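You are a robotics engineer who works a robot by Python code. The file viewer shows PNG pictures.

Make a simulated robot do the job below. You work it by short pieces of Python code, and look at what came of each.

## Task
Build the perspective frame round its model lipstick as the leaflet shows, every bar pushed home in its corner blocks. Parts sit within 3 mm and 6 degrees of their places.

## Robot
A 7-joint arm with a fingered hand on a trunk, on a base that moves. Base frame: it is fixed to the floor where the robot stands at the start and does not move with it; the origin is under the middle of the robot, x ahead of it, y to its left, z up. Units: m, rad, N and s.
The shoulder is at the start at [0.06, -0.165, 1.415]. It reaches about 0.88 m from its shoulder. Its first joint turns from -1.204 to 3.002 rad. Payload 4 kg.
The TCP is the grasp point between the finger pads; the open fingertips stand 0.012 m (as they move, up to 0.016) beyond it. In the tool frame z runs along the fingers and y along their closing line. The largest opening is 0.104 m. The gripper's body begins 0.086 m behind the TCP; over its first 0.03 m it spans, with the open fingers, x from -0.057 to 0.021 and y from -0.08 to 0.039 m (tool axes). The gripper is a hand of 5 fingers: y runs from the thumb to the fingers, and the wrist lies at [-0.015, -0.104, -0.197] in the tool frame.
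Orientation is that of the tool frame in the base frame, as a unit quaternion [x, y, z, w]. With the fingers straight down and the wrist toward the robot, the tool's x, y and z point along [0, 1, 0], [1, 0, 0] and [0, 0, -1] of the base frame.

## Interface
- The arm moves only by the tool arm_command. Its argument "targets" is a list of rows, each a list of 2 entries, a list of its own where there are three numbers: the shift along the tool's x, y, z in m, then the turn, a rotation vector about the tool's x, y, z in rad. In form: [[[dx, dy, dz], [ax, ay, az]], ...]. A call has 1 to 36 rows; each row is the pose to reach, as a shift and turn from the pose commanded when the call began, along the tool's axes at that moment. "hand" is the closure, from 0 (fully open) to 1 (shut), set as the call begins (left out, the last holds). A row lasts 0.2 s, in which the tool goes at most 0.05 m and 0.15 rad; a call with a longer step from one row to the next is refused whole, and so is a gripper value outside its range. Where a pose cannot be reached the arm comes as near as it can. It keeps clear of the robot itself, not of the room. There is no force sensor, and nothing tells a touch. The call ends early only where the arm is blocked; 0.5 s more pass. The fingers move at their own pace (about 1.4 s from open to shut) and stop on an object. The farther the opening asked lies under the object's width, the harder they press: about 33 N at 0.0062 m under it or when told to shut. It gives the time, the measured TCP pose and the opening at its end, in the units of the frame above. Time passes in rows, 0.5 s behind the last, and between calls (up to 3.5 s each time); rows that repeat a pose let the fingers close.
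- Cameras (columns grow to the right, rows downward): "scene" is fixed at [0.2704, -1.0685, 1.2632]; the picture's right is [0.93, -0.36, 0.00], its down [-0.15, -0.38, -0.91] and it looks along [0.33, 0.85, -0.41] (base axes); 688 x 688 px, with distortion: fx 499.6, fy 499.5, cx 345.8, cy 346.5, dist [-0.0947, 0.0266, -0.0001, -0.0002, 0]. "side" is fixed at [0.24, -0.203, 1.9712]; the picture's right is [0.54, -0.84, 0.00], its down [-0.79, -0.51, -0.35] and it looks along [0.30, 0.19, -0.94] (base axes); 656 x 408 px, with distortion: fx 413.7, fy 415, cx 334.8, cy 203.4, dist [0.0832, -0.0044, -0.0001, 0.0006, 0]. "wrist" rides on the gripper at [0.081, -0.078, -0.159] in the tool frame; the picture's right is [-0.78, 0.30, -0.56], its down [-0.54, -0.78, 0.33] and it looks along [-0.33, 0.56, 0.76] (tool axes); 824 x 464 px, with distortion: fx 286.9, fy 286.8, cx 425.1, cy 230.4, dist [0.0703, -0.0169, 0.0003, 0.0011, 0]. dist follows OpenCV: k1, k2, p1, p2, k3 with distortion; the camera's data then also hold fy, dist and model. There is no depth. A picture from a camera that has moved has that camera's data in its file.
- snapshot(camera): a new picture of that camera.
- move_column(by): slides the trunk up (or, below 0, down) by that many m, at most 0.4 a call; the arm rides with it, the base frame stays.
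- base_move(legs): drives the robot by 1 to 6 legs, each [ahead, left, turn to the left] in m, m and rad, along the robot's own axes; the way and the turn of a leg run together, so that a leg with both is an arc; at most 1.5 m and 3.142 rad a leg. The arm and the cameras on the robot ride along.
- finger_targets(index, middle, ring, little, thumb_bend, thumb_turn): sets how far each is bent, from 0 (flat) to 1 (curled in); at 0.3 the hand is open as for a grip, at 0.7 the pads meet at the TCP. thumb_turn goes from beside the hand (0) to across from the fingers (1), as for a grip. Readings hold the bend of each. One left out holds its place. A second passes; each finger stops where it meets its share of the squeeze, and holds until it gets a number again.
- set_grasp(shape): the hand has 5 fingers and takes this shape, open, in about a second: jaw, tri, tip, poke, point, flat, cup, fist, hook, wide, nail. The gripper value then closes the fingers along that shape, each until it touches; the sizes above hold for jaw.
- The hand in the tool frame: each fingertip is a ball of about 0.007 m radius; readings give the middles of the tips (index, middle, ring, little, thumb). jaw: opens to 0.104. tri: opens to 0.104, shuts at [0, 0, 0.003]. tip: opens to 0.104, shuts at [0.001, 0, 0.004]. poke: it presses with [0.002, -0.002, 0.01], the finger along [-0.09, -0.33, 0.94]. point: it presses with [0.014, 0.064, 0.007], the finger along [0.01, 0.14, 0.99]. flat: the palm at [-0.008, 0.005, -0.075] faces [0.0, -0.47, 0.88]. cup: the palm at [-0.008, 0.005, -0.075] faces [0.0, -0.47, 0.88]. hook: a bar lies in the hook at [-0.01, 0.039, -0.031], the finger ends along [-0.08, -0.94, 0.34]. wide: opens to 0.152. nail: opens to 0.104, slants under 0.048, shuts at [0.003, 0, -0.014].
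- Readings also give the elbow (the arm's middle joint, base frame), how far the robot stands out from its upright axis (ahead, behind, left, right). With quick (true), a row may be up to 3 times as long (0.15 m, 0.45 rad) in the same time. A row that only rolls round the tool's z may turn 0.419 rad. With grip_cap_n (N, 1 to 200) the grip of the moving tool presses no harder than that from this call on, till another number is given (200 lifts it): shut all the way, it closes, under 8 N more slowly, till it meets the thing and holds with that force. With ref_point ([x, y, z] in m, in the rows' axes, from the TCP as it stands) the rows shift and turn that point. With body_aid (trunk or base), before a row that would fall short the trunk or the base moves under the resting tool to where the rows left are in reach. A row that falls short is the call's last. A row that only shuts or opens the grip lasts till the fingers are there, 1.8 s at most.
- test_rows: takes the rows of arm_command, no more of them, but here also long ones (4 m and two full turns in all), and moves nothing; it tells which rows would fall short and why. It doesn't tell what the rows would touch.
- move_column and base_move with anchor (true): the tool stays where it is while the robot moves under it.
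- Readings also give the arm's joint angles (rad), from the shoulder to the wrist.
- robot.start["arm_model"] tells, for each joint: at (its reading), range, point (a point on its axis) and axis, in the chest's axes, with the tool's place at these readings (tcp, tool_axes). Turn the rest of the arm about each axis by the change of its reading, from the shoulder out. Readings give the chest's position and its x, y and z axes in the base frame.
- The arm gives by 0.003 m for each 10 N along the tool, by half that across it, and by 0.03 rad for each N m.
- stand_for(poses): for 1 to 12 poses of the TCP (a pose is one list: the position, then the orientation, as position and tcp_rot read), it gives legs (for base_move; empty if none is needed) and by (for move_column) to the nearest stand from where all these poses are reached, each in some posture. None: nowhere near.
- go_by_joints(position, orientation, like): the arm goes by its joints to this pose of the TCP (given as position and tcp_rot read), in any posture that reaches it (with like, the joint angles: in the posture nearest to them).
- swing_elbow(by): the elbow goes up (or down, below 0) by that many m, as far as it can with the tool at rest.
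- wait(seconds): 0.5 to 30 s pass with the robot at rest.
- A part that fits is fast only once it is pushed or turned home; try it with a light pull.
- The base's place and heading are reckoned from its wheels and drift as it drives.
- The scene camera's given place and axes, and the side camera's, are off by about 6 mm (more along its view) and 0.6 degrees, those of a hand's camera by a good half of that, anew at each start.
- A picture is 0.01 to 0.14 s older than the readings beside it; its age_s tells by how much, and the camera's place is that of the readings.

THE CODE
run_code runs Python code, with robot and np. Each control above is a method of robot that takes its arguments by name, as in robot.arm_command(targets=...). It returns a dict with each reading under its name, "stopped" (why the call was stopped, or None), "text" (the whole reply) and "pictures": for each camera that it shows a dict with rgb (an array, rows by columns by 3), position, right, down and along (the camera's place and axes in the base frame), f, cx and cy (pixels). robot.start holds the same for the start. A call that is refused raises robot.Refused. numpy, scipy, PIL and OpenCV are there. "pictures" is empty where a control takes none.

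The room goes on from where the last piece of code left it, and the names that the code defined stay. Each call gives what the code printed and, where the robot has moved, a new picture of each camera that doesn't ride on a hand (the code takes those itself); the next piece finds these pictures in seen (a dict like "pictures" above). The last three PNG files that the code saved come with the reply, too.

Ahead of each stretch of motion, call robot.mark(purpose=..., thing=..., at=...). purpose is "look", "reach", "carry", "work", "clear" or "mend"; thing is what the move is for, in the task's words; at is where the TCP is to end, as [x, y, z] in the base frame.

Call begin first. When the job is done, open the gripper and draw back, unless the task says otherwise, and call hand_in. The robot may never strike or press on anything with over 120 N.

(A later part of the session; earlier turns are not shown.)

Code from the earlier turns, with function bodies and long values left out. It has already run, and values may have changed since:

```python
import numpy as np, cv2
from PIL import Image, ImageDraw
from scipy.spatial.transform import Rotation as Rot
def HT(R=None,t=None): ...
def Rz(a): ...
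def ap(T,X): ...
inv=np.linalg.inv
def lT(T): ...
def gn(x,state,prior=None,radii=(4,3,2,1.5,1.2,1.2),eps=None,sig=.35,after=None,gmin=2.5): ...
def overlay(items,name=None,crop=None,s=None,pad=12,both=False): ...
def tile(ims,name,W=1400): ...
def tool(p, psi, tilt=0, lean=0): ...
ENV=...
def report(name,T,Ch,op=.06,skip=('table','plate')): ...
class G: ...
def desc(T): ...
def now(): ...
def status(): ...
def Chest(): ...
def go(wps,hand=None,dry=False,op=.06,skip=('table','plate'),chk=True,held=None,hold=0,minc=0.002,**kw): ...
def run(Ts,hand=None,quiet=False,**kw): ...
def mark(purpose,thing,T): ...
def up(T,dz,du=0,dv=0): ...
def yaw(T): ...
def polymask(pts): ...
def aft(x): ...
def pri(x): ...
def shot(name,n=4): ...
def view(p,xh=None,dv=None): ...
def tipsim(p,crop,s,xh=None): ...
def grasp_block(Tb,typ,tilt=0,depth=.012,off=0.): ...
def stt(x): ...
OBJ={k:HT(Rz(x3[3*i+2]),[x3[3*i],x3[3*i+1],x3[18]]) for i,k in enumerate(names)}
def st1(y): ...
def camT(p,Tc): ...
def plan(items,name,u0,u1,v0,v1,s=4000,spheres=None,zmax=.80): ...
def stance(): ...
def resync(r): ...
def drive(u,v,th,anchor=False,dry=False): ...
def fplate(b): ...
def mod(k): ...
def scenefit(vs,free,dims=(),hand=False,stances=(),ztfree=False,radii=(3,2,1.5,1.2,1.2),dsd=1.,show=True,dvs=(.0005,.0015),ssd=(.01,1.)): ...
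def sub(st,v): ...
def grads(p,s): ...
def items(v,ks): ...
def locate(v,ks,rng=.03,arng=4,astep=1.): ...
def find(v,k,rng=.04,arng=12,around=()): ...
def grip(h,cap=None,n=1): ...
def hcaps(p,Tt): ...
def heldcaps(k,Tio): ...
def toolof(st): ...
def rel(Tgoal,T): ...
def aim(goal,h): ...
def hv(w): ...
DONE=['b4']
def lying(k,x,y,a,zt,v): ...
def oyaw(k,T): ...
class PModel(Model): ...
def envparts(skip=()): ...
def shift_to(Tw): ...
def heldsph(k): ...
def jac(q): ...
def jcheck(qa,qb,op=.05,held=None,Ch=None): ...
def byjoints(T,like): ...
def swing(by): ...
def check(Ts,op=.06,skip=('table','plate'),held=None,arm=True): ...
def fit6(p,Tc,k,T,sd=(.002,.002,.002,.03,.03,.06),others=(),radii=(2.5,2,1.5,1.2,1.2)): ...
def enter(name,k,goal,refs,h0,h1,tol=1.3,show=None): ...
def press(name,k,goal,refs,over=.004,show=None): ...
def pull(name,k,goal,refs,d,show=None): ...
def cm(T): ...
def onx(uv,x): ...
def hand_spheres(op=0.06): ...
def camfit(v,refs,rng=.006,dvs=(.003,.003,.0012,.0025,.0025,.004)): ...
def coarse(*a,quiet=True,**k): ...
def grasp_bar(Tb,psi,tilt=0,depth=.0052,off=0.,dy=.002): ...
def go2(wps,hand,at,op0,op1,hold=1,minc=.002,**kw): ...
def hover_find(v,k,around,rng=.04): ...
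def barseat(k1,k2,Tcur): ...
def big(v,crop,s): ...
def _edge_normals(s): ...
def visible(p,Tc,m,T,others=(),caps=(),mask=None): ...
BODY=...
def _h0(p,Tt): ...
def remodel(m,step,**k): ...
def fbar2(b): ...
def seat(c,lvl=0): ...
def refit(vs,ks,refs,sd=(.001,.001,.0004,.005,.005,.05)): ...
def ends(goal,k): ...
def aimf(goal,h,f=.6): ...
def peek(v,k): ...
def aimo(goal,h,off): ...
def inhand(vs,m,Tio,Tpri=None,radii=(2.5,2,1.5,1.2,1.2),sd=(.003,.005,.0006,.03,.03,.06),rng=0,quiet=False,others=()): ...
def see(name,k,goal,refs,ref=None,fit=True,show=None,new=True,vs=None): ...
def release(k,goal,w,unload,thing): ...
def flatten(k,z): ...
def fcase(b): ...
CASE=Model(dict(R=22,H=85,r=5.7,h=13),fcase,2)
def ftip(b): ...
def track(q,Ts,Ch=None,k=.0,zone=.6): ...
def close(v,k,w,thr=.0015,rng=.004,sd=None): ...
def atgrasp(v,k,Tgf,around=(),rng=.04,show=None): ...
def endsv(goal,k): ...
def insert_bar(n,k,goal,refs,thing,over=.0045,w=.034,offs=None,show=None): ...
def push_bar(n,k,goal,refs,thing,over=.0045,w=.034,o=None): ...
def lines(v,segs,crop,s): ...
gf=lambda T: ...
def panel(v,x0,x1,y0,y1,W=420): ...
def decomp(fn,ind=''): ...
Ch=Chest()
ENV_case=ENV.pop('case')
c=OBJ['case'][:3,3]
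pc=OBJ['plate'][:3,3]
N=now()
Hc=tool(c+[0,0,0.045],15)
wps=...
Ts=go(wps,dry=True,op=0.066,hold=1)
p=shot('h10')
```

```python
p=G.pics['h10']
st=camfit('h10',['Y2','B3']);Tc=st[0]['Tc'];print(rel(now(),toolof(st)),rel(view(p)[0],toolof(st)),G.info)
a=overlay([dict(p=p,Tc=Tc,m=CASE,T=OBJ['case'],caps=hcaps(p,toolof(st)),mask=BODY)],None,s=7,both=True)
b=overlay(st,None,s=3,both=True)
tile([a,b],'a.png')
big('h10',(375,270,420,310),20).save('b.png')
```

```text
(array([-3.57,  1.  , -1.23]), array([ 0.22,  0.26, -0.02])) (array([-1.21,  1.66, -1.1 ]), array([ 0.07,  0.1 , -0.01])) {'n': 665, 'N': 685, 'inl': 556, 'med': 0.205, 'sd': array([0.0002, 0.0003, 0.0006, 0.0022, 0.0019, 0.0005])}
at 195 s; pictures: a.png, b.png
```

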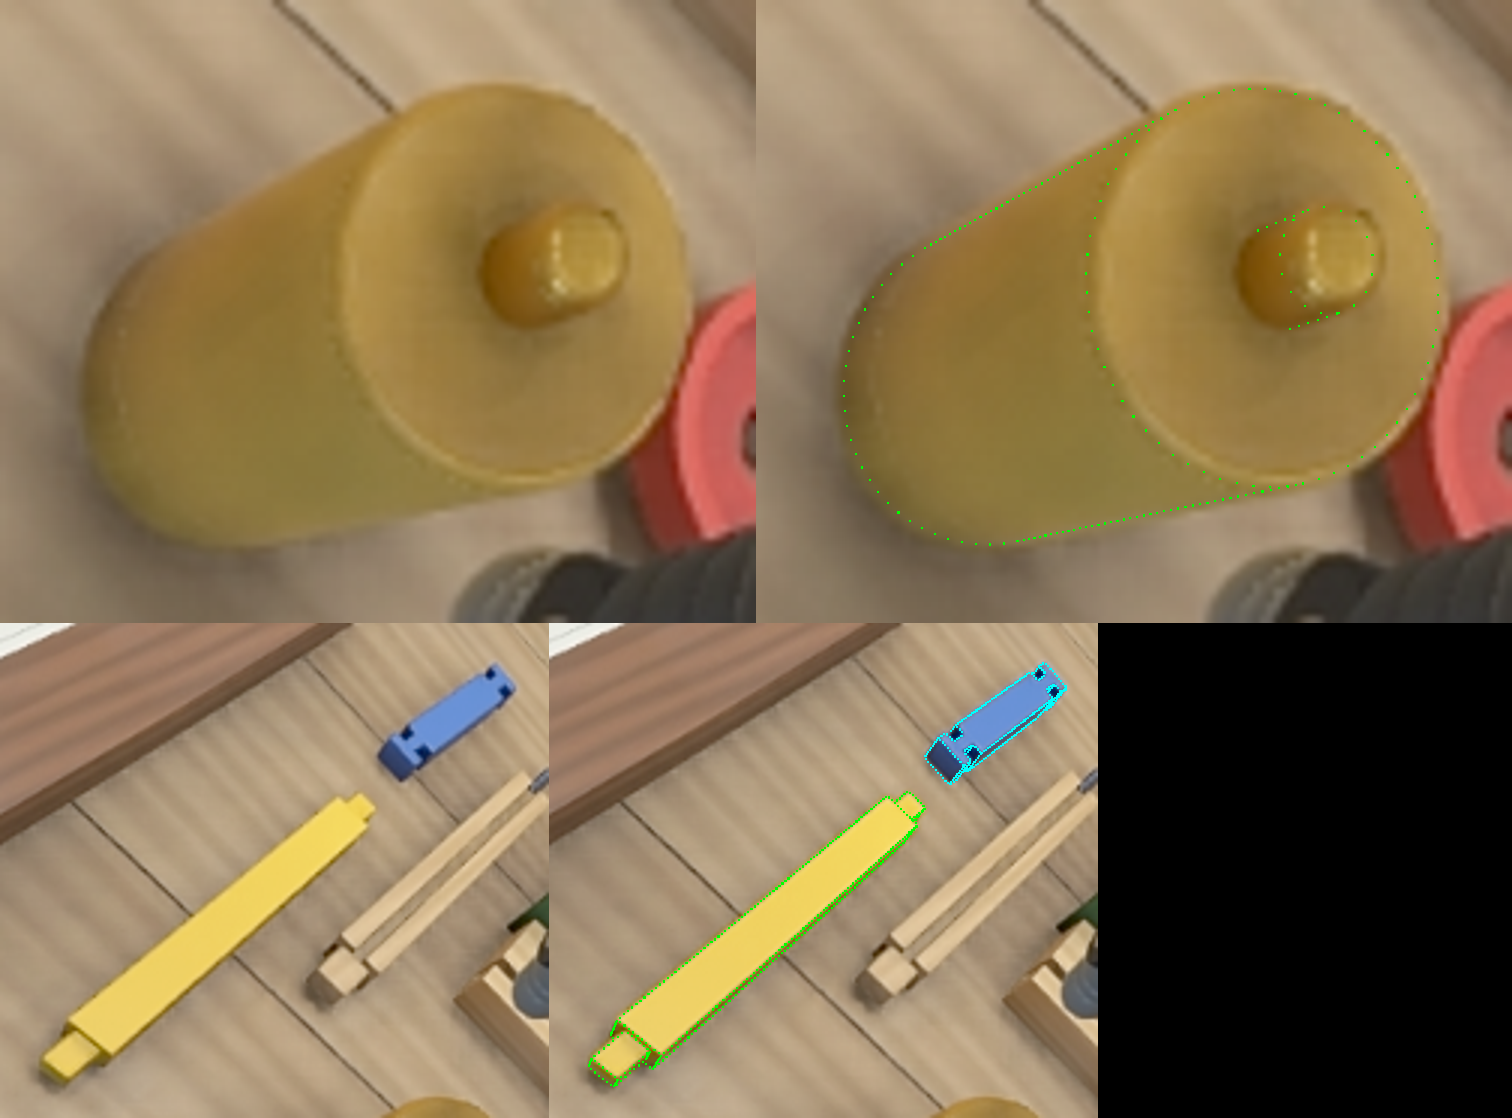

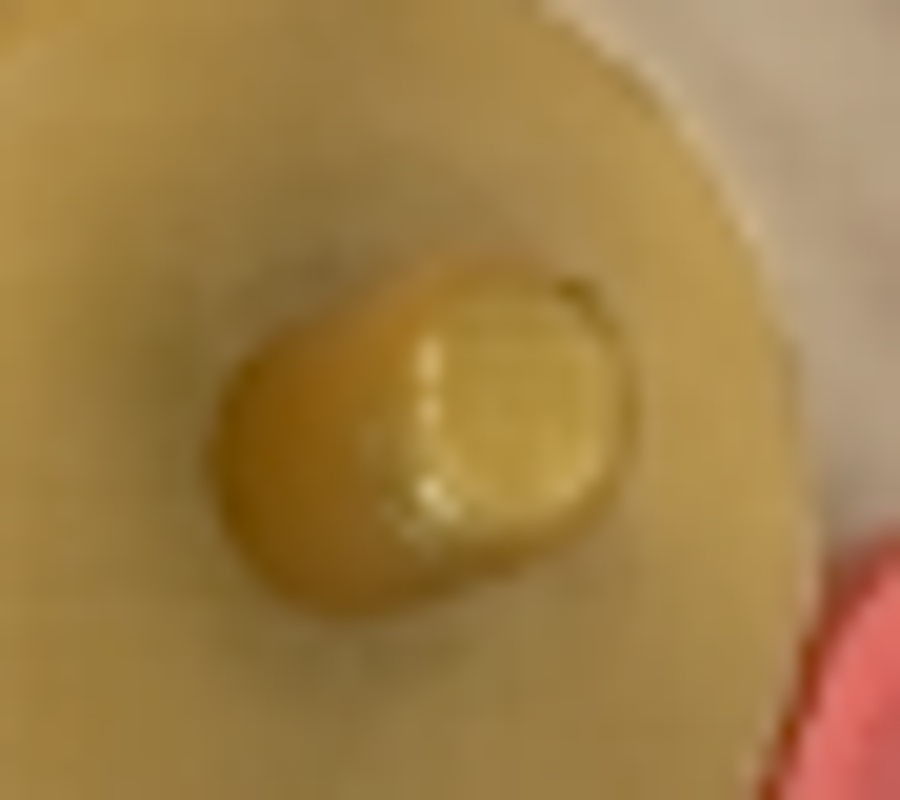

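```python
def fitcase(views):
    x0=np.r_[OBJ['case'][:2,3],CASE.v/1000]
    def f(x):
        v=x[2:]*1000
        return [dict(p=p_,Tc=Tc_,m=CASE,v=v,T=HT(None,[x[0],x[1],G.zt+x[3]]),caps=cp,mask=BODY) for p_,Tc_,cp in views]
    def af(x): CASE.v[:]=x[2:]*1000;CASE.build()
    x,info=gn(x0,f,prior=lambda x:(x-x0)/0.003,radii=(2.5,2,1.5,1.2,1.2),after=af,gmin=1.2)
    OBJ['case']=HT(None,[x[0],x[1],G.zt+x[3]]);print(np.round(x*1000,2),info);return f(x)
Tt=toolof(st)
it=fitcase([(p,Tc,hcaps(p,Tt))])
overlay(it,'a.png',s=7,both=True)
G.Tt=Tt;G.off0=rel(now(),Tt)[0]/1000;print(G.off0)
```

```text
[  75.16 -714.1    22.7    86.09    5.96   12.66] {'n': 196, 'N': 219, 'inl': 167, 'med': 0.197, 'sd': array([0.0002, 0.0001, 0.0001, 0.0006, 0.0001, 0.0006])}
[-0.0036  0.001  -0.0012]
at 195 s; pictures: a.png
```

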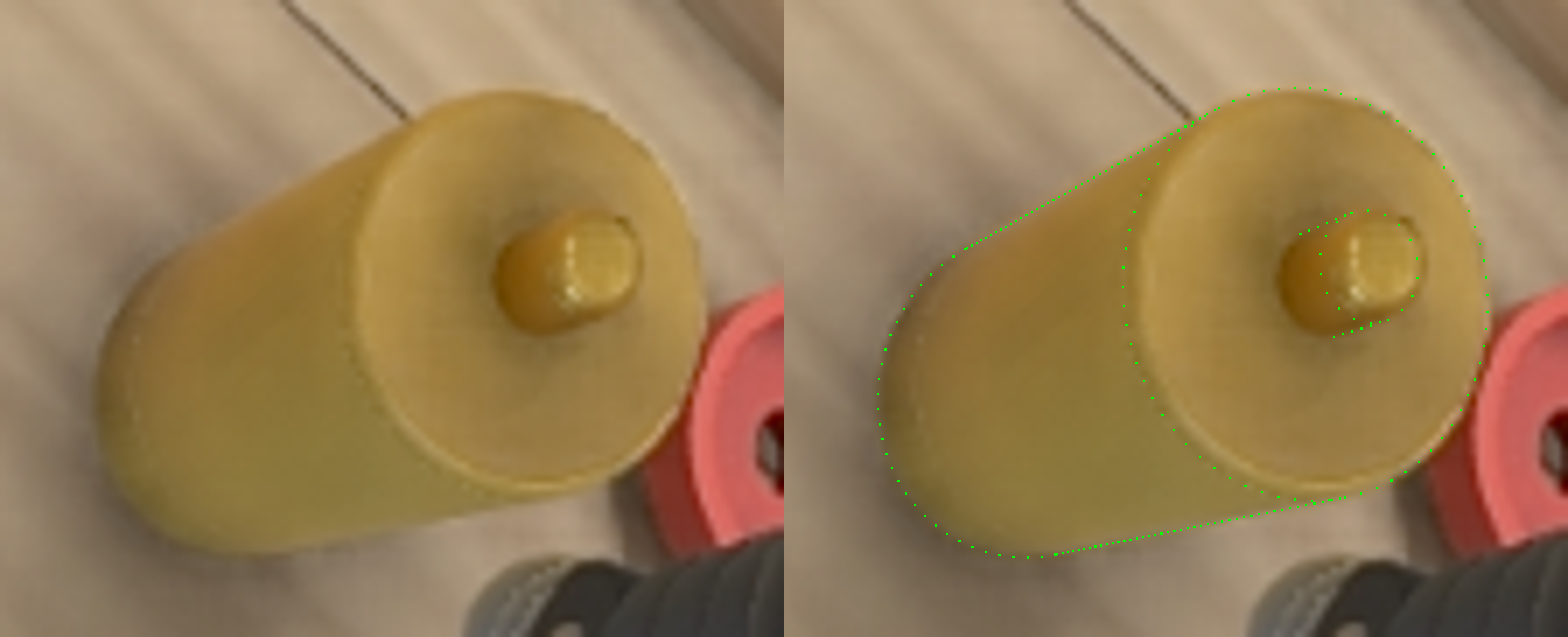

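```python
def gcase(T): return tool(T[:3,3]+[0,0,-0.010],15)@HT(None,[0,0.0013,0])
G.Tg=gcase(OBJ['case']);ENV.pop('case',None)
G.off0=np.array([-0.003,0.0005,-0.0012])
mark('reach','gold lipstick case',G.Tg)
go([(cm(G.Tg),0,0.5)],op=0.066,hold=1)
p=shot('g10');st2=camfit('g10',['Y2','B3']);G.Tt=toolof(st2)
it=fitcase([(G.pics['h10'],Tc,hcaps(G.pics['h10'],Tt)),(p,st2[0]['Tc'],hcaps(p,G.Tt))])
G.Tg=gcase(OBJ['case']);print(np.round(lT(inv(G.Tt)@G.Tg)*1000,1),rel(now(),G.Tt))
overlay(it[1:],'a.png',s=5,pad=30,both=True)
```

```text
rows 5 hand [('rack', 0.052), ('redring', 0.065), ('mirror', 0.066)] arm [('wood', 0.202)] marg 0.32 D 0.45..0.470 q2max -0.08 q6max -1.58 qend [-0.5 -0.1  2.   1.7  1.1 -1.6 -1.2]
t196.3 [ 0.0769 -0.7138  0.8356] psi 14.9 tilt -0.1 lean 0.1 | err mm [-2.5  0.5 -1.5] deg [ 0.08  0.08 -0.06] | w 0.0667 q [-0.41 -0.03  2.16  1.68  1.   -1.68 -1.22] elb [-0.16 -0.47  0.96] zc 1.264 
[  75.33 -714.12   22.75   85.9     6.     12.5 ] {'n': 349, 'N': 393, 'inl': 306, 'med': 0.202, 'sd': array([0.0001, 0.0001, 0.0001, 0.0003, 0.0001, 0.0005])}
[-2.   0.2 -1.9 -2.5 -3.9 -0.1] (array([-3.57,  2.37, -3.27]), array([ 0.18,  0.19, -0.  ]))
at 196 s; pictures: scene, side, a.png
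```

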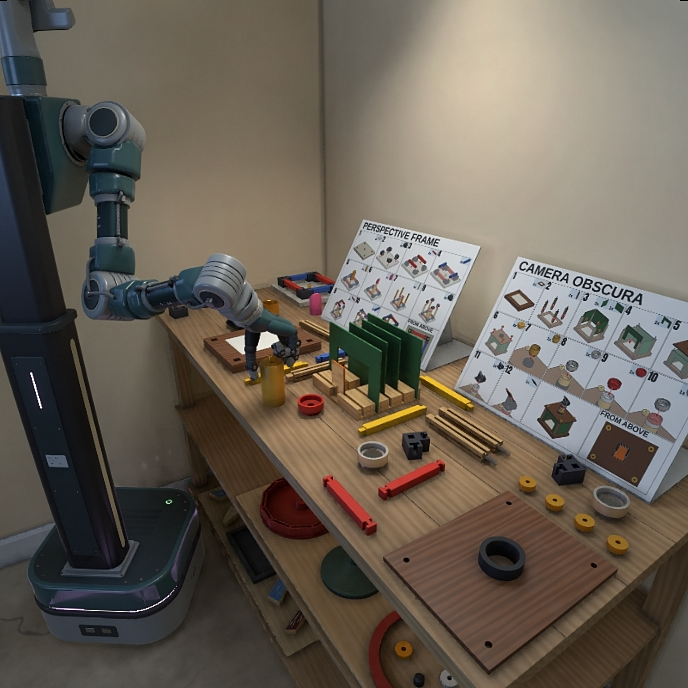

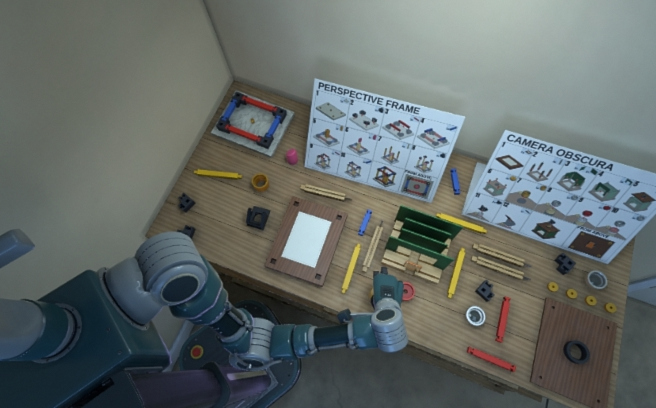

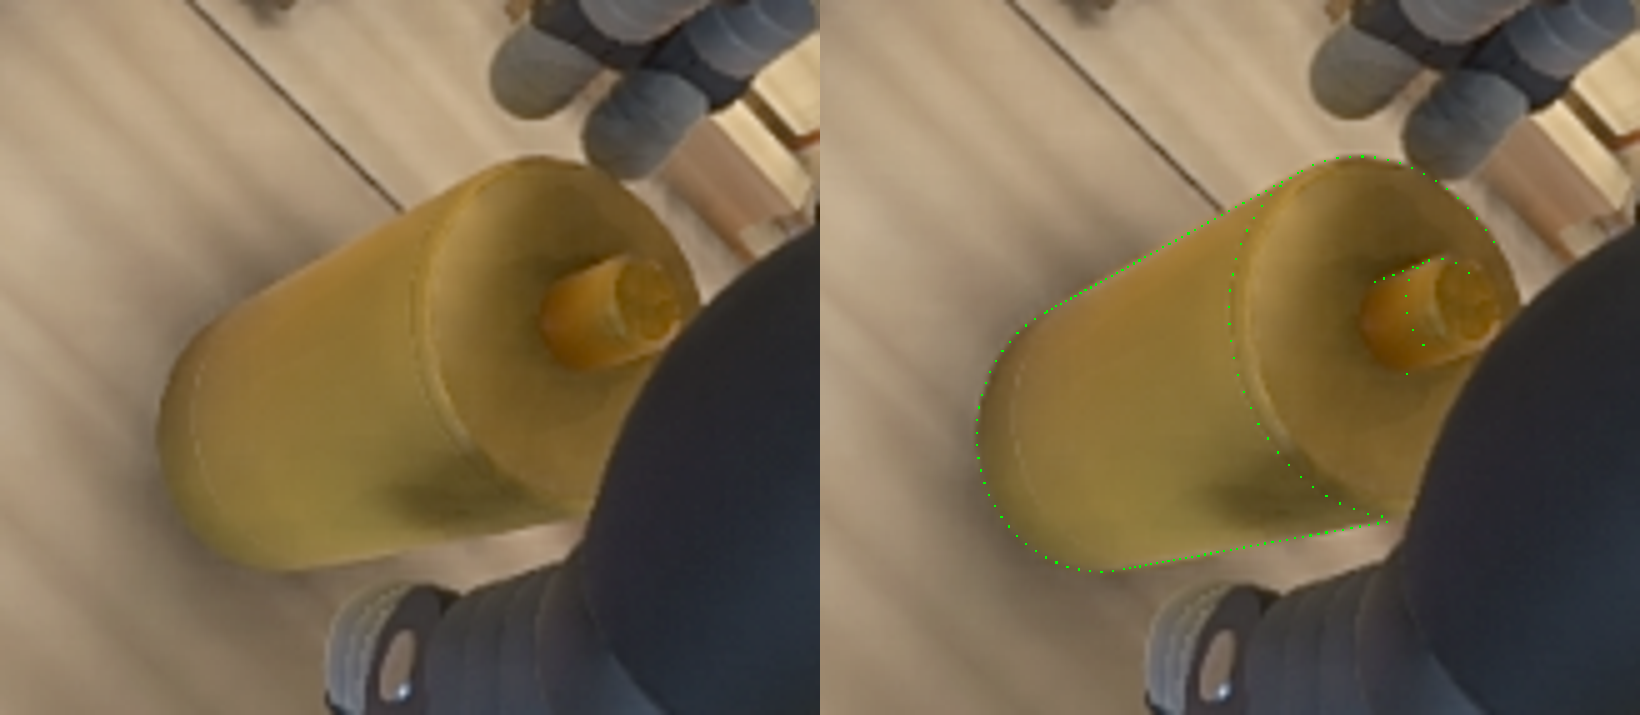

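```python
A=now()@HT(None,[-0.0018,0,0])
run([A,A],hand=hv(0.036))
p=shot('g10c');st3=camfit('g10c',['Y2','B3']);G.Tt=toolof(st3)
G.Tpri=inv(G.Tt)@OBJ['case'];G.sd=(0.003,0.004,0.001,0.03,0.03,0.001)
G.Tio,it=inhand('g10c',CASE,G.Tpri,G.Tpri,sd=G.sd,rng=0.003)
print(np.round(G.Tio,4),G.r['fingertips'],rel(OBJ['case'],G.Tt@G.Tio))
overlay(it,'a.png',s=5,pad=30,both=True)
```

```text
t197.2 [ 0.0789 -0.7158  0.8362] psi 14.9 tilt -0.1 lean 0.1 | err mm [-1.   0.2 -0.9] deg [ 0.08  0.08 -0.06] | w 0.0403 q [-0.41 -0.02  2.16  1.67  1.   -1.68 -1.22] elb [-0.15 -0.48  0.96] zc 1.264 
  inhand ['g10c'] d mm [-0.8  1.   0.3] deg [ 0.6  0.5 -0. ] sd [0.21 0.27 0.54] [0.16 0.13 0.06] 139 109 0.26
[[-0.2589  0.9659 -0.0049 -0.0005]
 [ 0.9659  0.2589  0.0063 -0.0006]
 [ 0.0074 -0.0031 -1.     -0.0114]
 [ 0.      0.      0.      1.    ]] [[0.0083, 0.0269, 0.0038], [-0.009, 0.0265, 0.0034], [-0.025, -0.0074, -0.055], [-0.0366, -0.0089, -0.0622], [-0.001, -0.0296, 0.0031]] (array([ 1.33, -0.55, -0.33]), array([0.31, 0.65, 0.  ]))
at 197 s; pictures: scene, side, a.png
```

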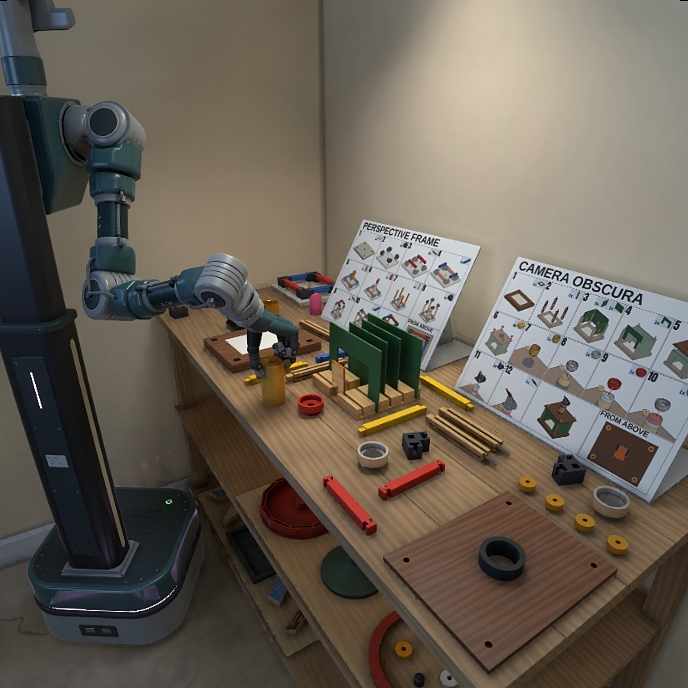

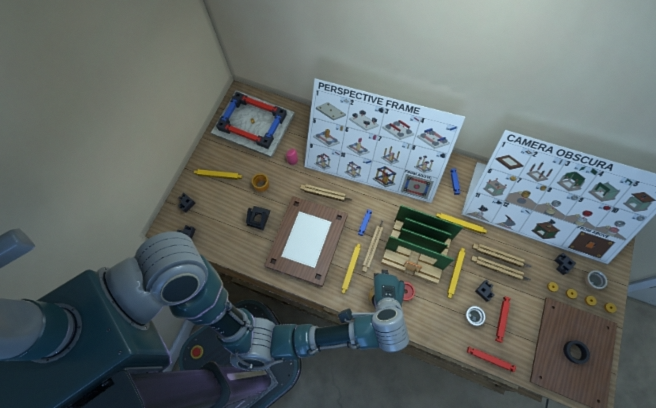

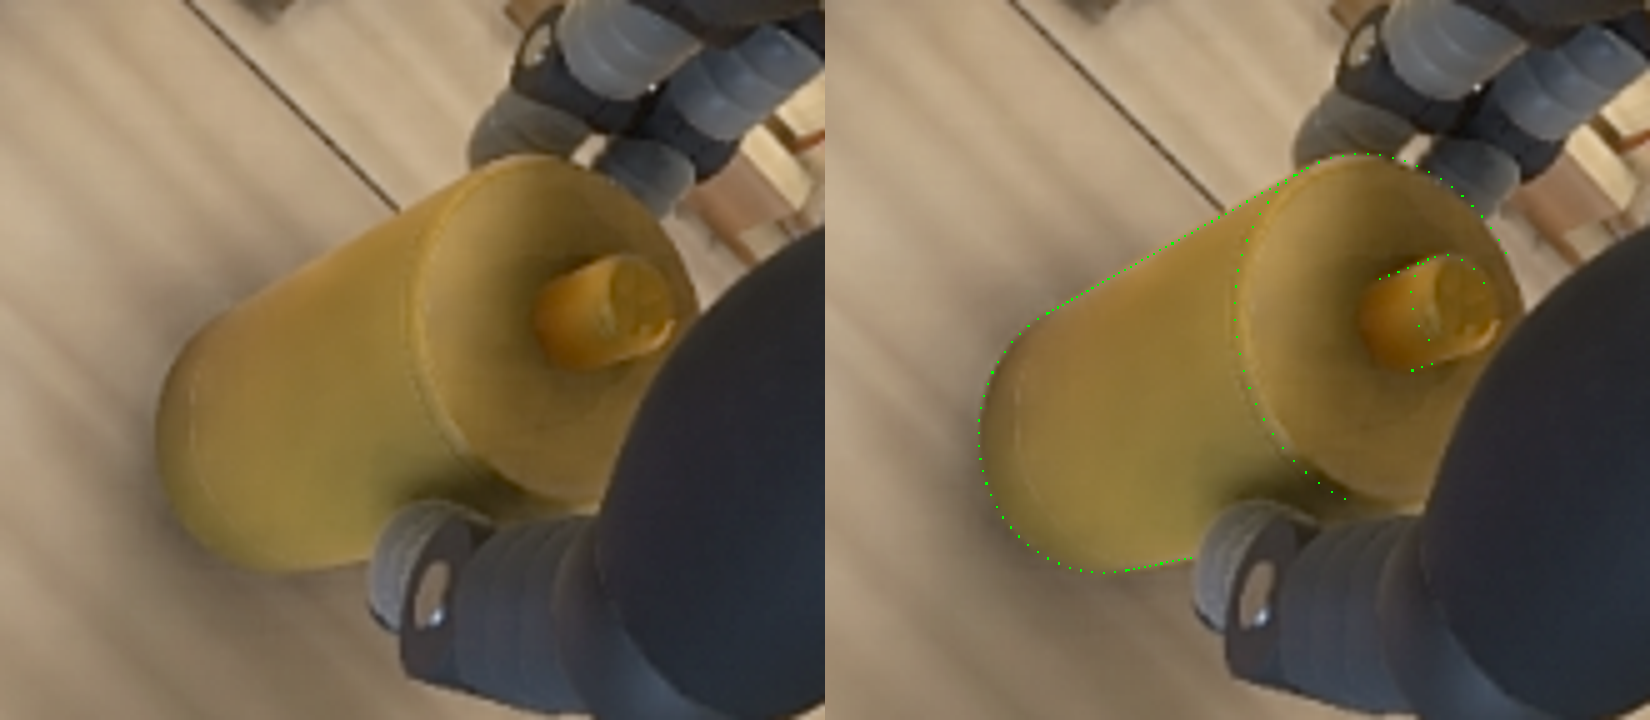

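```python
Hc_=CASE.par()['H']/1000
goal=HT(Rz(22),ap(OBJ['plate'],[0,0,Hc_]))
G.off0=np.array([-0.0012,-0.0018,-0.0012])
Tp=up(goal,0.0195)@inv(G.Tio);N=now()
wps=[(up(N,0.085,0.003,0.01),0.05,0.8),(tool([0.27,-0.38,0.945],27),0.12,1),(cm(up(Tp,0.055)),0.035,1),(cm(Tp),0,0.4)]
mark('carry','gold lipstick case',goal@inv(G.Tio))
go(wps,op=0.041,held=heldsph('case'),hold=1)
refs=['plate','b1','b4','b5','b6','R1','R2','B1','B2']
G.ref=[0,0,-Hc_];G.crop=(280,150,560,400);G.cs=3
st=see('c1','case',goal,refs,show='a.png')
Image.fromarray(G.pics['c1']['rgb']).resize((1648,928),Image.BICUBIC).save('c.png')
```

```text
rows 23 hand [('o_R1', 0.03), ('o_R2', 0.033), ('redring', 0.04)] arm [('wood', 0.102)] marg 0.20 D 0.30..0.536 q2max 0.37 q6max -1.30 qend [ 0.4  0.3  0.7  1.4  0.2 -1.3 -0.4]
t202.9 [ 0.4692 -0.1388  0.8739] psi 36.9 tilt 0.2 lean -0.4 | err mm [-2.  -0.3  1.7] deg [ 0.11 -0.02 -0.1 ] | w 0.0369 q [ 0.28  0.52  0.44  1.4   0.41 -1.24 -0.13] elb [ 0.11 -0.36  0.99] zc 1.265 
  (weak fit 1911 1657 1169 )
  c1 part-goal [-2.94  1.45 20.47] [ 0.05 -0.44  0.01] | tool-cmd [-3.28 -0.3  -0.61] | inhand [-0.  -0.2 -0.1] [ 0.5  0.5 -0. ] 119/150
at 203 s; pictures: scene, side, a.png, c.png
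```

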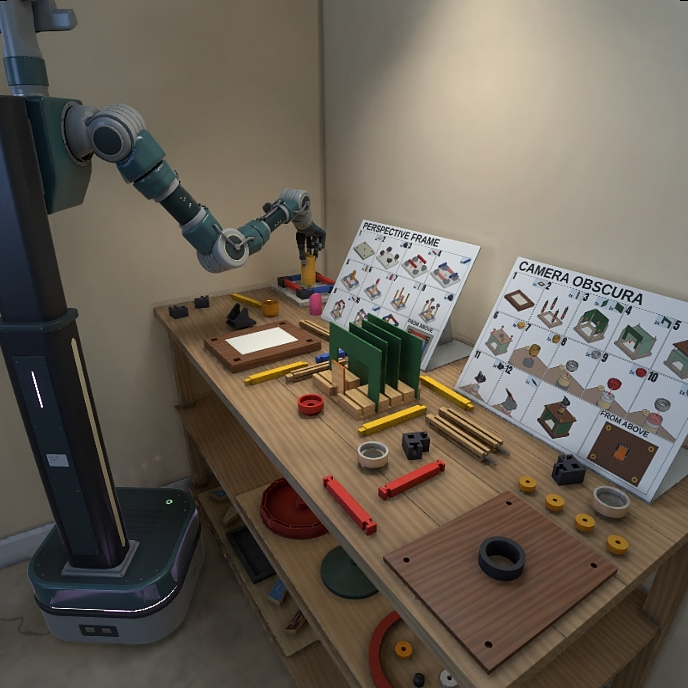

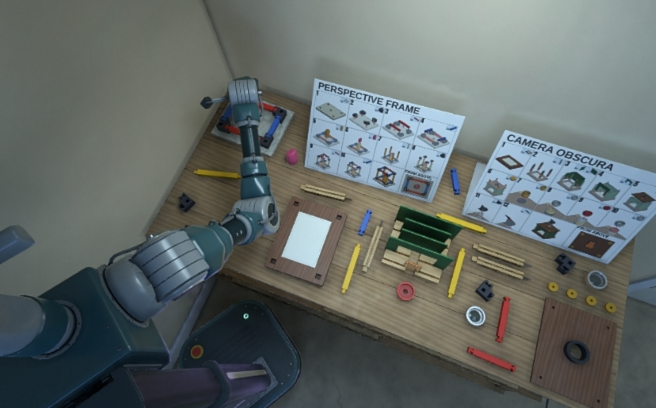

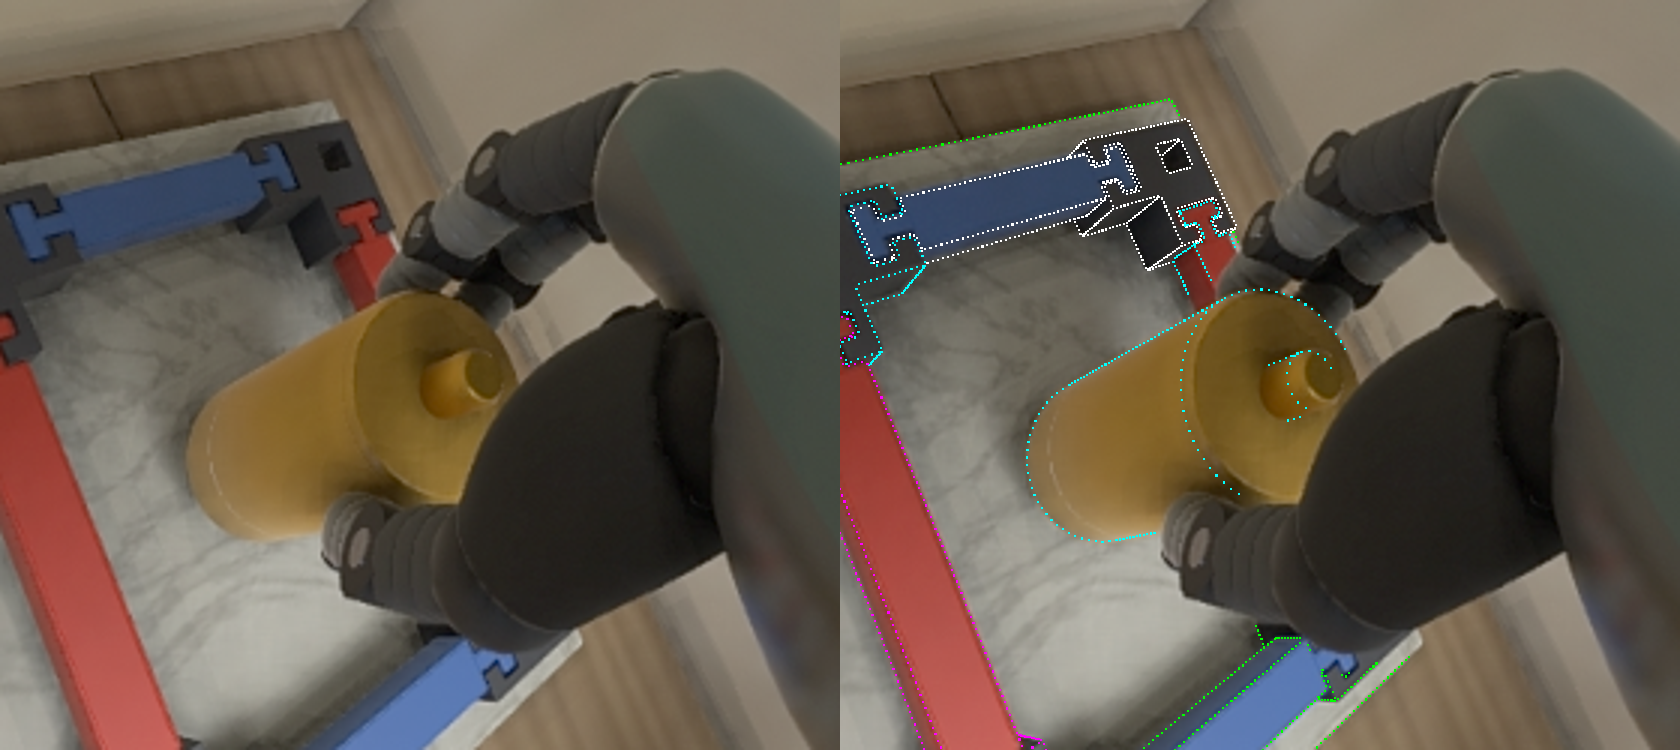

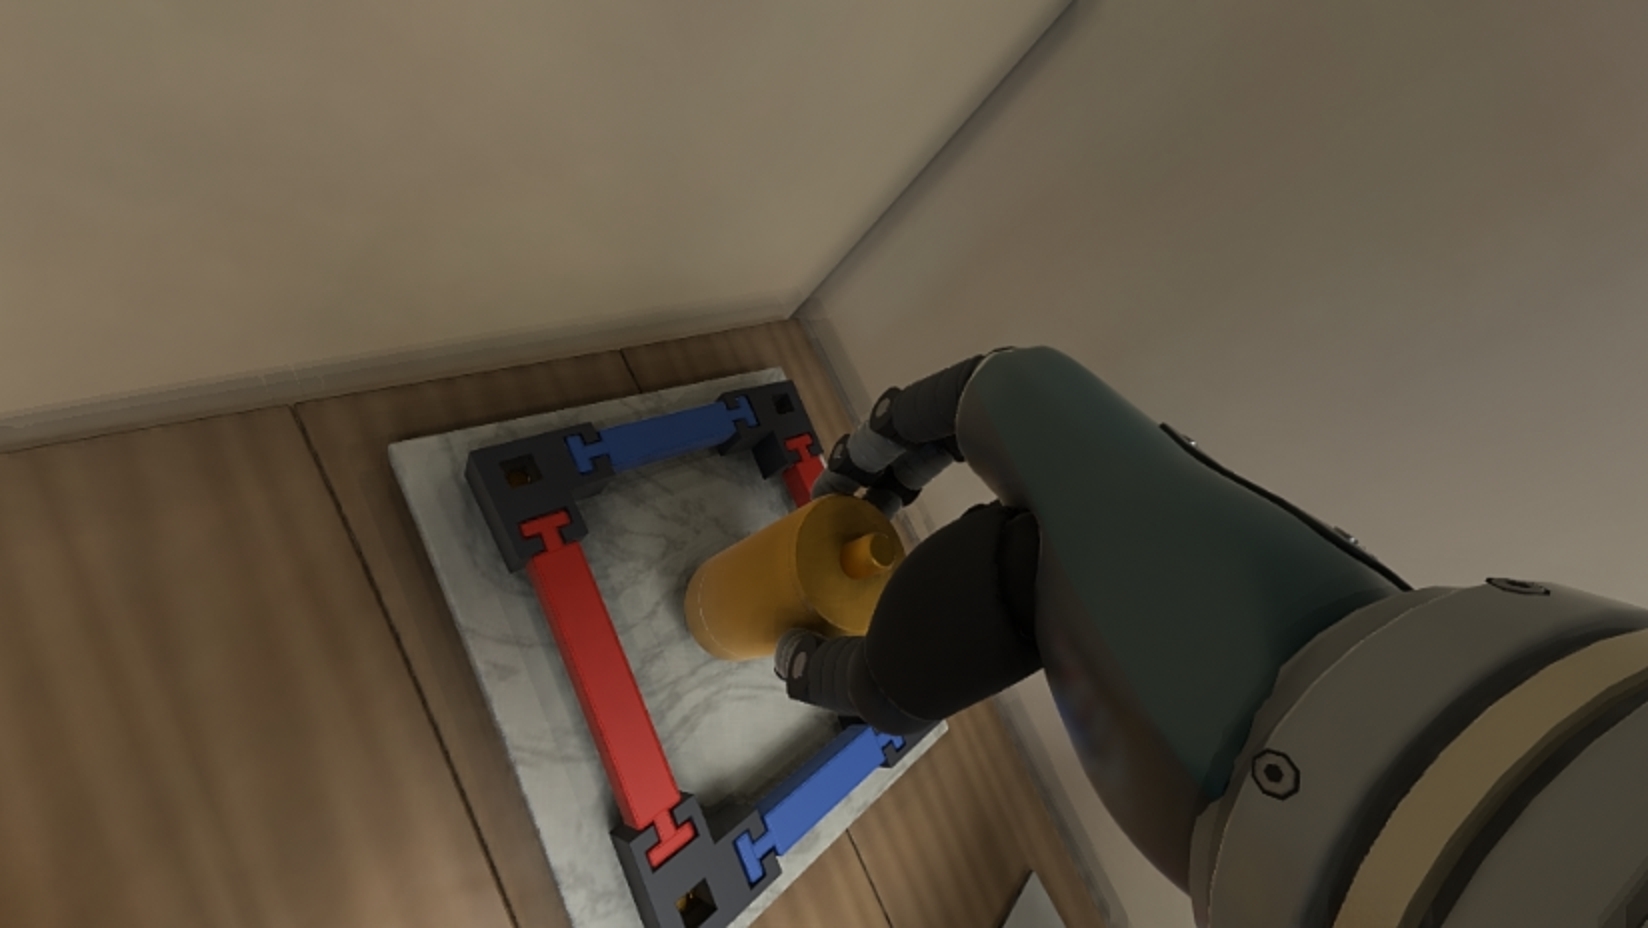

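```python
mark('work','gold lipstick case',goal@inv(G.Tio))
ok=enter('c2','case',goal,refs,0.018,0.008,show='a.png');print(ok,G.r['gripper_width'])
```

```text
(weak fit 1918 1672 1138 )
  c2 part-goal [ 2.13 -1.59 13.71] [ 0.07  1.78 -0.08] | tool-cmd [-0.5  -1.36  3.84] | inhand [-1.5  0.8 -1.2] [ 2.2  1.4 -0. ] 105/144
  NOT entered as expected
t205.0 [ 0.4757 -0.1414  0.8656] psi 36.9 tilt 0.0 lean -0.3 | err mm [ 1.  -1.4  5.9] deg [ 0.19 -0.2  -0.09] | w 0.0391 q [ 0.3   0.53  0.44  1.35  0.43 -1.21 -0.15] elb [ 0.12 -0.36  0.99] zc 1.265 
False 0.0391
at 205 s; pictures: scene, side, a.png
```

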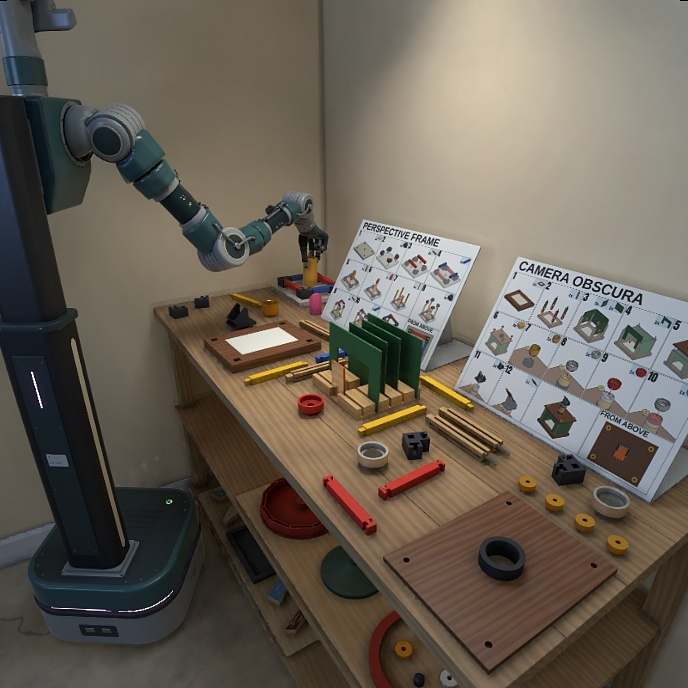

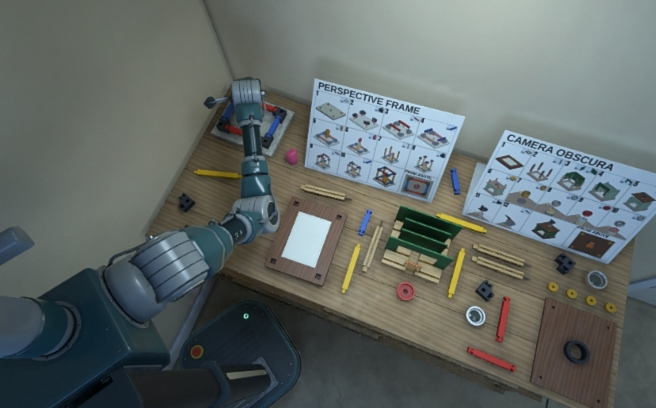

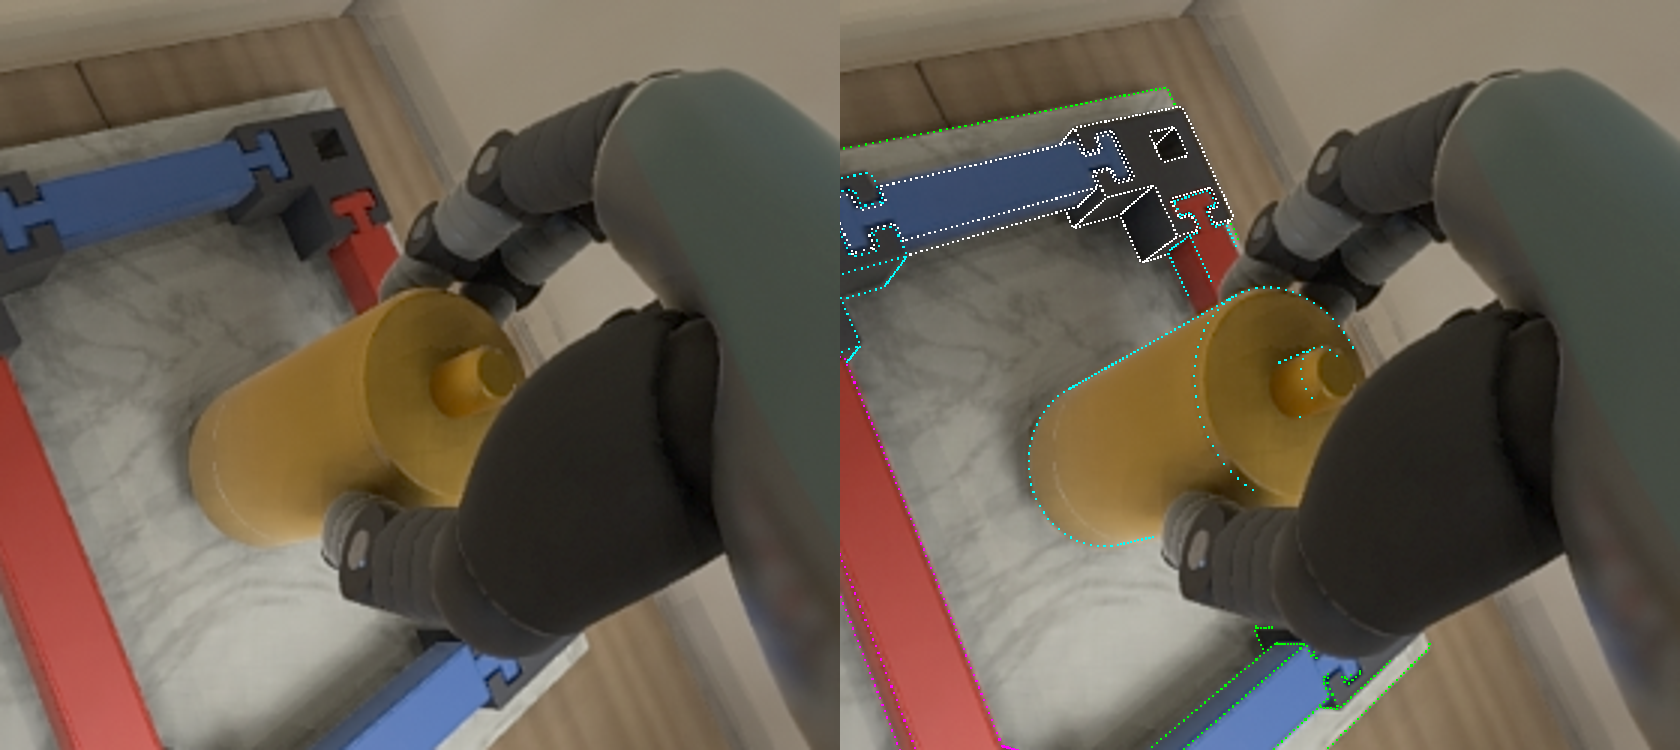

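```python
mark('mend','gold lipstick case',up(goal,0.0165)@inv(G.Tio))
o=np.array([-1.4,-0.3,-2.0])
A=aimo(goal,0.0168,o);N=now()
B=N.copy();B[2,3]=A[2,3]
run([B,A,A],quiet=True);status()
st=see('c3','case',goal,refs)
```

```text
t206.1 [ 0.4695 -0.1388  0.8687] psi 37.0 tilt 0.7 lean -1.4 | err mm [-1.7  0.5  0. ] deg [ 0.36  0.28 -0.05] | w 0.0366 q [ 0.27  0.52  0.44  1.41  0.41 -1.2  -0.14] elb [ 0.11 -0.36  0.99] zc 1.263 
  (weak fit 1896 1645 1166 )
  c3 part-goal [-2.3   0.63 16.77] [ 0.32  0.54 -0.02] | tool-cmd [-2.17 -0.35 -2.17] | inhand [-0.8  0.3 -1.4] [ 2.1  1.8 -0. ] 114/146
at 206 s; pictures: scene, side
```

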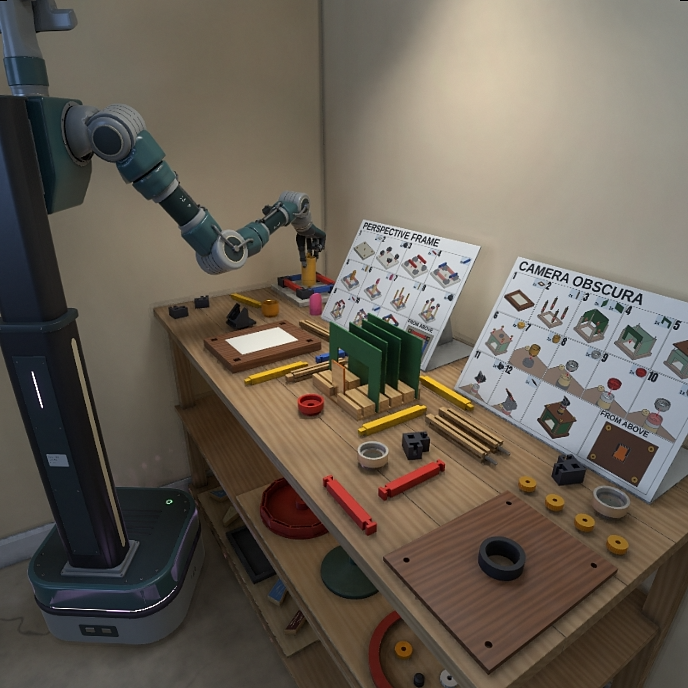

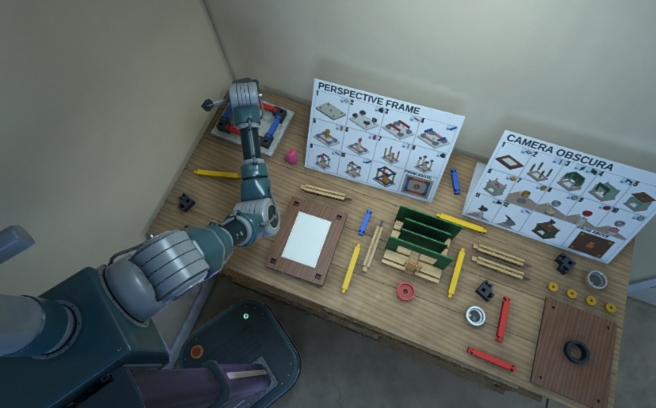

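```python
R_=G.TB[:3,:3]
prev=None
for L in G.log[-48:]:
    t,c_,m_,q_,w_=L[:5]
    e=(m_[:3,3]-c_[:3,3])@R_*1000;er=np.degrees(Rot.from_matrix(m_[:3,:3]@c_[:3,:3].T).as_rotvec())@R_
    d=(c_[:3,3]-prev[:3,3])@R_*1000 if prev is not None else np.zeros(3)
    print('%.1f'%t,'d',np.round(d,1),'err',np.round(e,1),np.round(er,2),'w%.4f'%w_);prev=c_
```

```text
113.5 d [0. 0. 0.] err [-1.1 -1.5  0.1] [ 0.51  0.18 -0.14] w0.0129
117.0 d [336.1 -48.7  49.2] err [ 1.1 -2.2 -0.4] [0.41 0.1  0.32] w0.0098
118.5 d [-4.1  2.3 -2.2] err [-1.7 -0.7  0.2] [-0.13  0.33  0.04] w0.0098
119.0 d [ 0.9 -0.1 -1.6] err [ 0.1 -2.4 -0.9] [ 0.15  0.15 -0.01] w0.0096
120.7 d [-0.1  0.9  2.7] err [ 0.1 -1.9  0.2] [ 0.33  0.03 -0.26] w0.0088
121.4 d [-0. -0.  0.] err [-0.  -1.6  0.1] [ 0.4  -0.06 -0.27] w0.0090
121.9 d [0. 0. 0.] err [-0.1 -1.6 -0. ] [ 0.4  -0.06 -0.27] w0.0086
122.4 d [0. 0. 0.] err [-0.1 -1.6 -0. ] [ 0.33  0.03 -0.26] w0.0090
123.7 d [-0.1 -0.2 -0.2] err [0.  0.3 0.2] [ 0.27  0.27 -0.05] w0.0090
125.5 d [ 0.4 -0.1 -7.7] err [-1.3 -1.5 -0.9] [-0.03  0.34  0.12] w0.0092
127.2 d [  0.   -0.  -13.5] err [-1.6 -0.6  1.3] [ 0.2   0.24 -0.05] w0.0093
128.1 d [ 0.  -0.  -6.2] err [-0.9 -0.9  7.9] [ 0.27  0.15 -0.05] w0.0093
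129.4 d [ 0.  -0.  10.2] err [-1.  -1.8 -0.7] [-0.1   0.45 -0.03] w0.0094
131.1 d [  0.  -0. -17.] err [ 0.7 -0.8  9.4] [ 0.73 -0.09  0.02] w0.0094
132.5 d [ 0.  -0.  13.8] err [-0.5 -0.4  0.1] [-0.03  0.36 -0.04] w0.0087
133.6 d [ 0.  -0.  -5.5] err [-0.9 -0.5  2.7] [ 0.24 -0.13  0.14] w0.0088
134.7 d [ 0.  -0.   3.5] err [ 0.3 -1.4  0.2] [-0.06  0.09  0.06] w0.0291
140.9 d [-490.6 -767.5   30.7] err [-0.3 -3.3 -1.8] [ 0.39  0.02 -0.23] w0.0349
142.3 d [  4.6   2.3 -54.5] err [-0.2 -3.8 -0.9] [ 0.37 -0.13 -0.09] w0.0349
142.7 d [-0.6  0.9  2. ] err [ 0.1 -1.4 -3.5] [ 0.34  0.2  -0.06] w0.0352
144.0 d [0. 0. 0.] err [-0.6 -2.8 -3. ] [ 0.41  0.11 -0.05] w0.0113
150.4 d [366.8 767.8  48.2] err [-2.8 -0.9  0.3] [ 0.38 -0.01  0.15] w0.0101
151.4 d [-0.1  1.  -3.4] err [-0.1  0.1  0.1] [-0.22  0.18 -0.04] w0.0101
153.0 d [-0.5 -0.7 -7.1] err [ 0.1 -1.3  0.4] [-0.21 -0.12 -0.  ] w0.0101
154.7 d [ -0.   -0.  -16.5] err [-0.5 -0.7  3.7] [ 0.29 -0.02 -0.  ] w0.0101
155.7 d [-0.  -0.   3.7] err [-1.3 -1.3 -0.2] [0.15 0.17 0.06] w0.0269
159.5 d [  96.8 -159.3   27.4] err [ 0.  -1.  -0.2] [0.28 0.01 0.09] w0.0350
160.9 d [ -0.5  -3.6 -55. ] err [-0.7 -0.5 -0.4] [ 0.14 -0.09  0.24] w0.0347
162.2 d [0. 0. 0.] err [-0.3 -0.9 -0.5] [ 0.14 -0.09  0.24] w0.0092
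164.4 d [-41.3  79.7  48.6] err [-1.4 -0.3 -0.7] [0.4  0.11 0.03] w0.0105
165.5 d [ 1.2 -0.9 -1.2] err [-0.7 -1.  -0.8] [ 0.17  0.09 -0.24] w0.0105
167.4 d [ 0.3  0.5 -6.9] err [-1.3  0.   0.4] [ 0.07 -0.19  0.16] w0.0107
169.3 d [ -0.   -0.  -16.7] err [-1.2 -0.1  2.5] [ 0.06 -0.31  0.16] w0.0110
170.4 d [-0.  -0.   3.7] err [-0.1 -0.8 -0.9] [ 0.07 -0.19  0.16] w0.0329
176.9 d [-340.6   86.6   22.5] err [-1.3 -1.8 -0.3] [0.1  0.17 0.04] w0.0357
178.5 d [  0.1   0.7 -50.2] err [-0.8 -1.3 -0.6] [0.08 0.06 0.12] w0.0268
179.8 d [-0. -0.  0.] err [-1.  -1.4 -0.4] [0.1  0.17 0.12] w0.0095
184.1 d [344.3  74.8  49.8] err [-0.1 -1.9  0.9] [-0.11  0.06 -0.28] w0.0105
185.0 d [ 0.2  1.3 -2.7] err [ 0.2 -3.  -0.5] [-0.02  0.11  0.17] w0.0103
186.6 d [-0.5  0.1 -7.4] err [-0.5 -1.4  0.1] [ 0.29  0.06 -0.06] w0.0104
188.5 d [ -0.   -0.  -16.7] err [-0.1 -1.1  4.4] [ 0.41 -0.06 -0.17] w0.0105
189.6 d [-0.   0.   3.7] err [-1.2 -1.2  0.1] [0.17 0.08 0.04] w0.0298
195.1 d [-395.2 -655.4   89.7] err [-2.7 -0.4  1. ] [ 0.08  0.08 -0.06] w0.0667
196.3 d [  2.8  -1.7 -53.7] err [-2.5  0.5 -1.5] [ 0.08  0.08 -0.06] w0.0667
197.2 d [ 0.5 -1.7  0. ] err [-1.   0.2 -0.9] [ 0.08  0.08 -0.06] w0.0403
202.9 d [391.3 577.4  35.1] err [-2.  -0.3  1.7] [ 0.11 -0.02 -0.1 ] w0.0369
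205.0 d [  3.5  -1.4 -12.5] err [ 1.  -1.4  5.9] [ 0.19 -0.2  -0.09] w0.0391
206.1 d [-3.5  0.6  9. ] err [-1.7  0.5  0. ] [ 0.36  0.28 -0.05] w0.0366
at 206 s; pictures: none, as the robot has not moved
```

```python
mark('work','gold lipstick case',goal@inv(G.Tio))
A=up(now(),-0.0008,0.0021,-0.0002)
run([A,A]+[up(A,-d) for d in (0.0012,0.0025,0.004,0.0055)],quiet=True);status()
st=see('c4','case',goal,refs)
```

```text
t207.8 [ 0.4731 -0.1406  0.8611] psi 37.0 tilt 0.7 lean -1.4 | err mm [-0.2 -1.  -1.3] deg [ 0.36  0.28 -0.05] | w 0.0375 q [ 0.27  0.51  0.44  1.38  0.41 -1.18 -0.14] elb [ 0.11 -0.36  0.99] zc 1.263 
  (weak fit 1887 1632 1132 )
  c4 part-goal [-0.32  0.49 10.  ] [ 0.6   0.71 -0.02] | tool-cmd [-1.71 -0.68 -2.53] | inhand [-0.6  0.  -1.3] [ 2.1  2.1 -0. ] 115/149
at 208 s; pictures: scene, side
```

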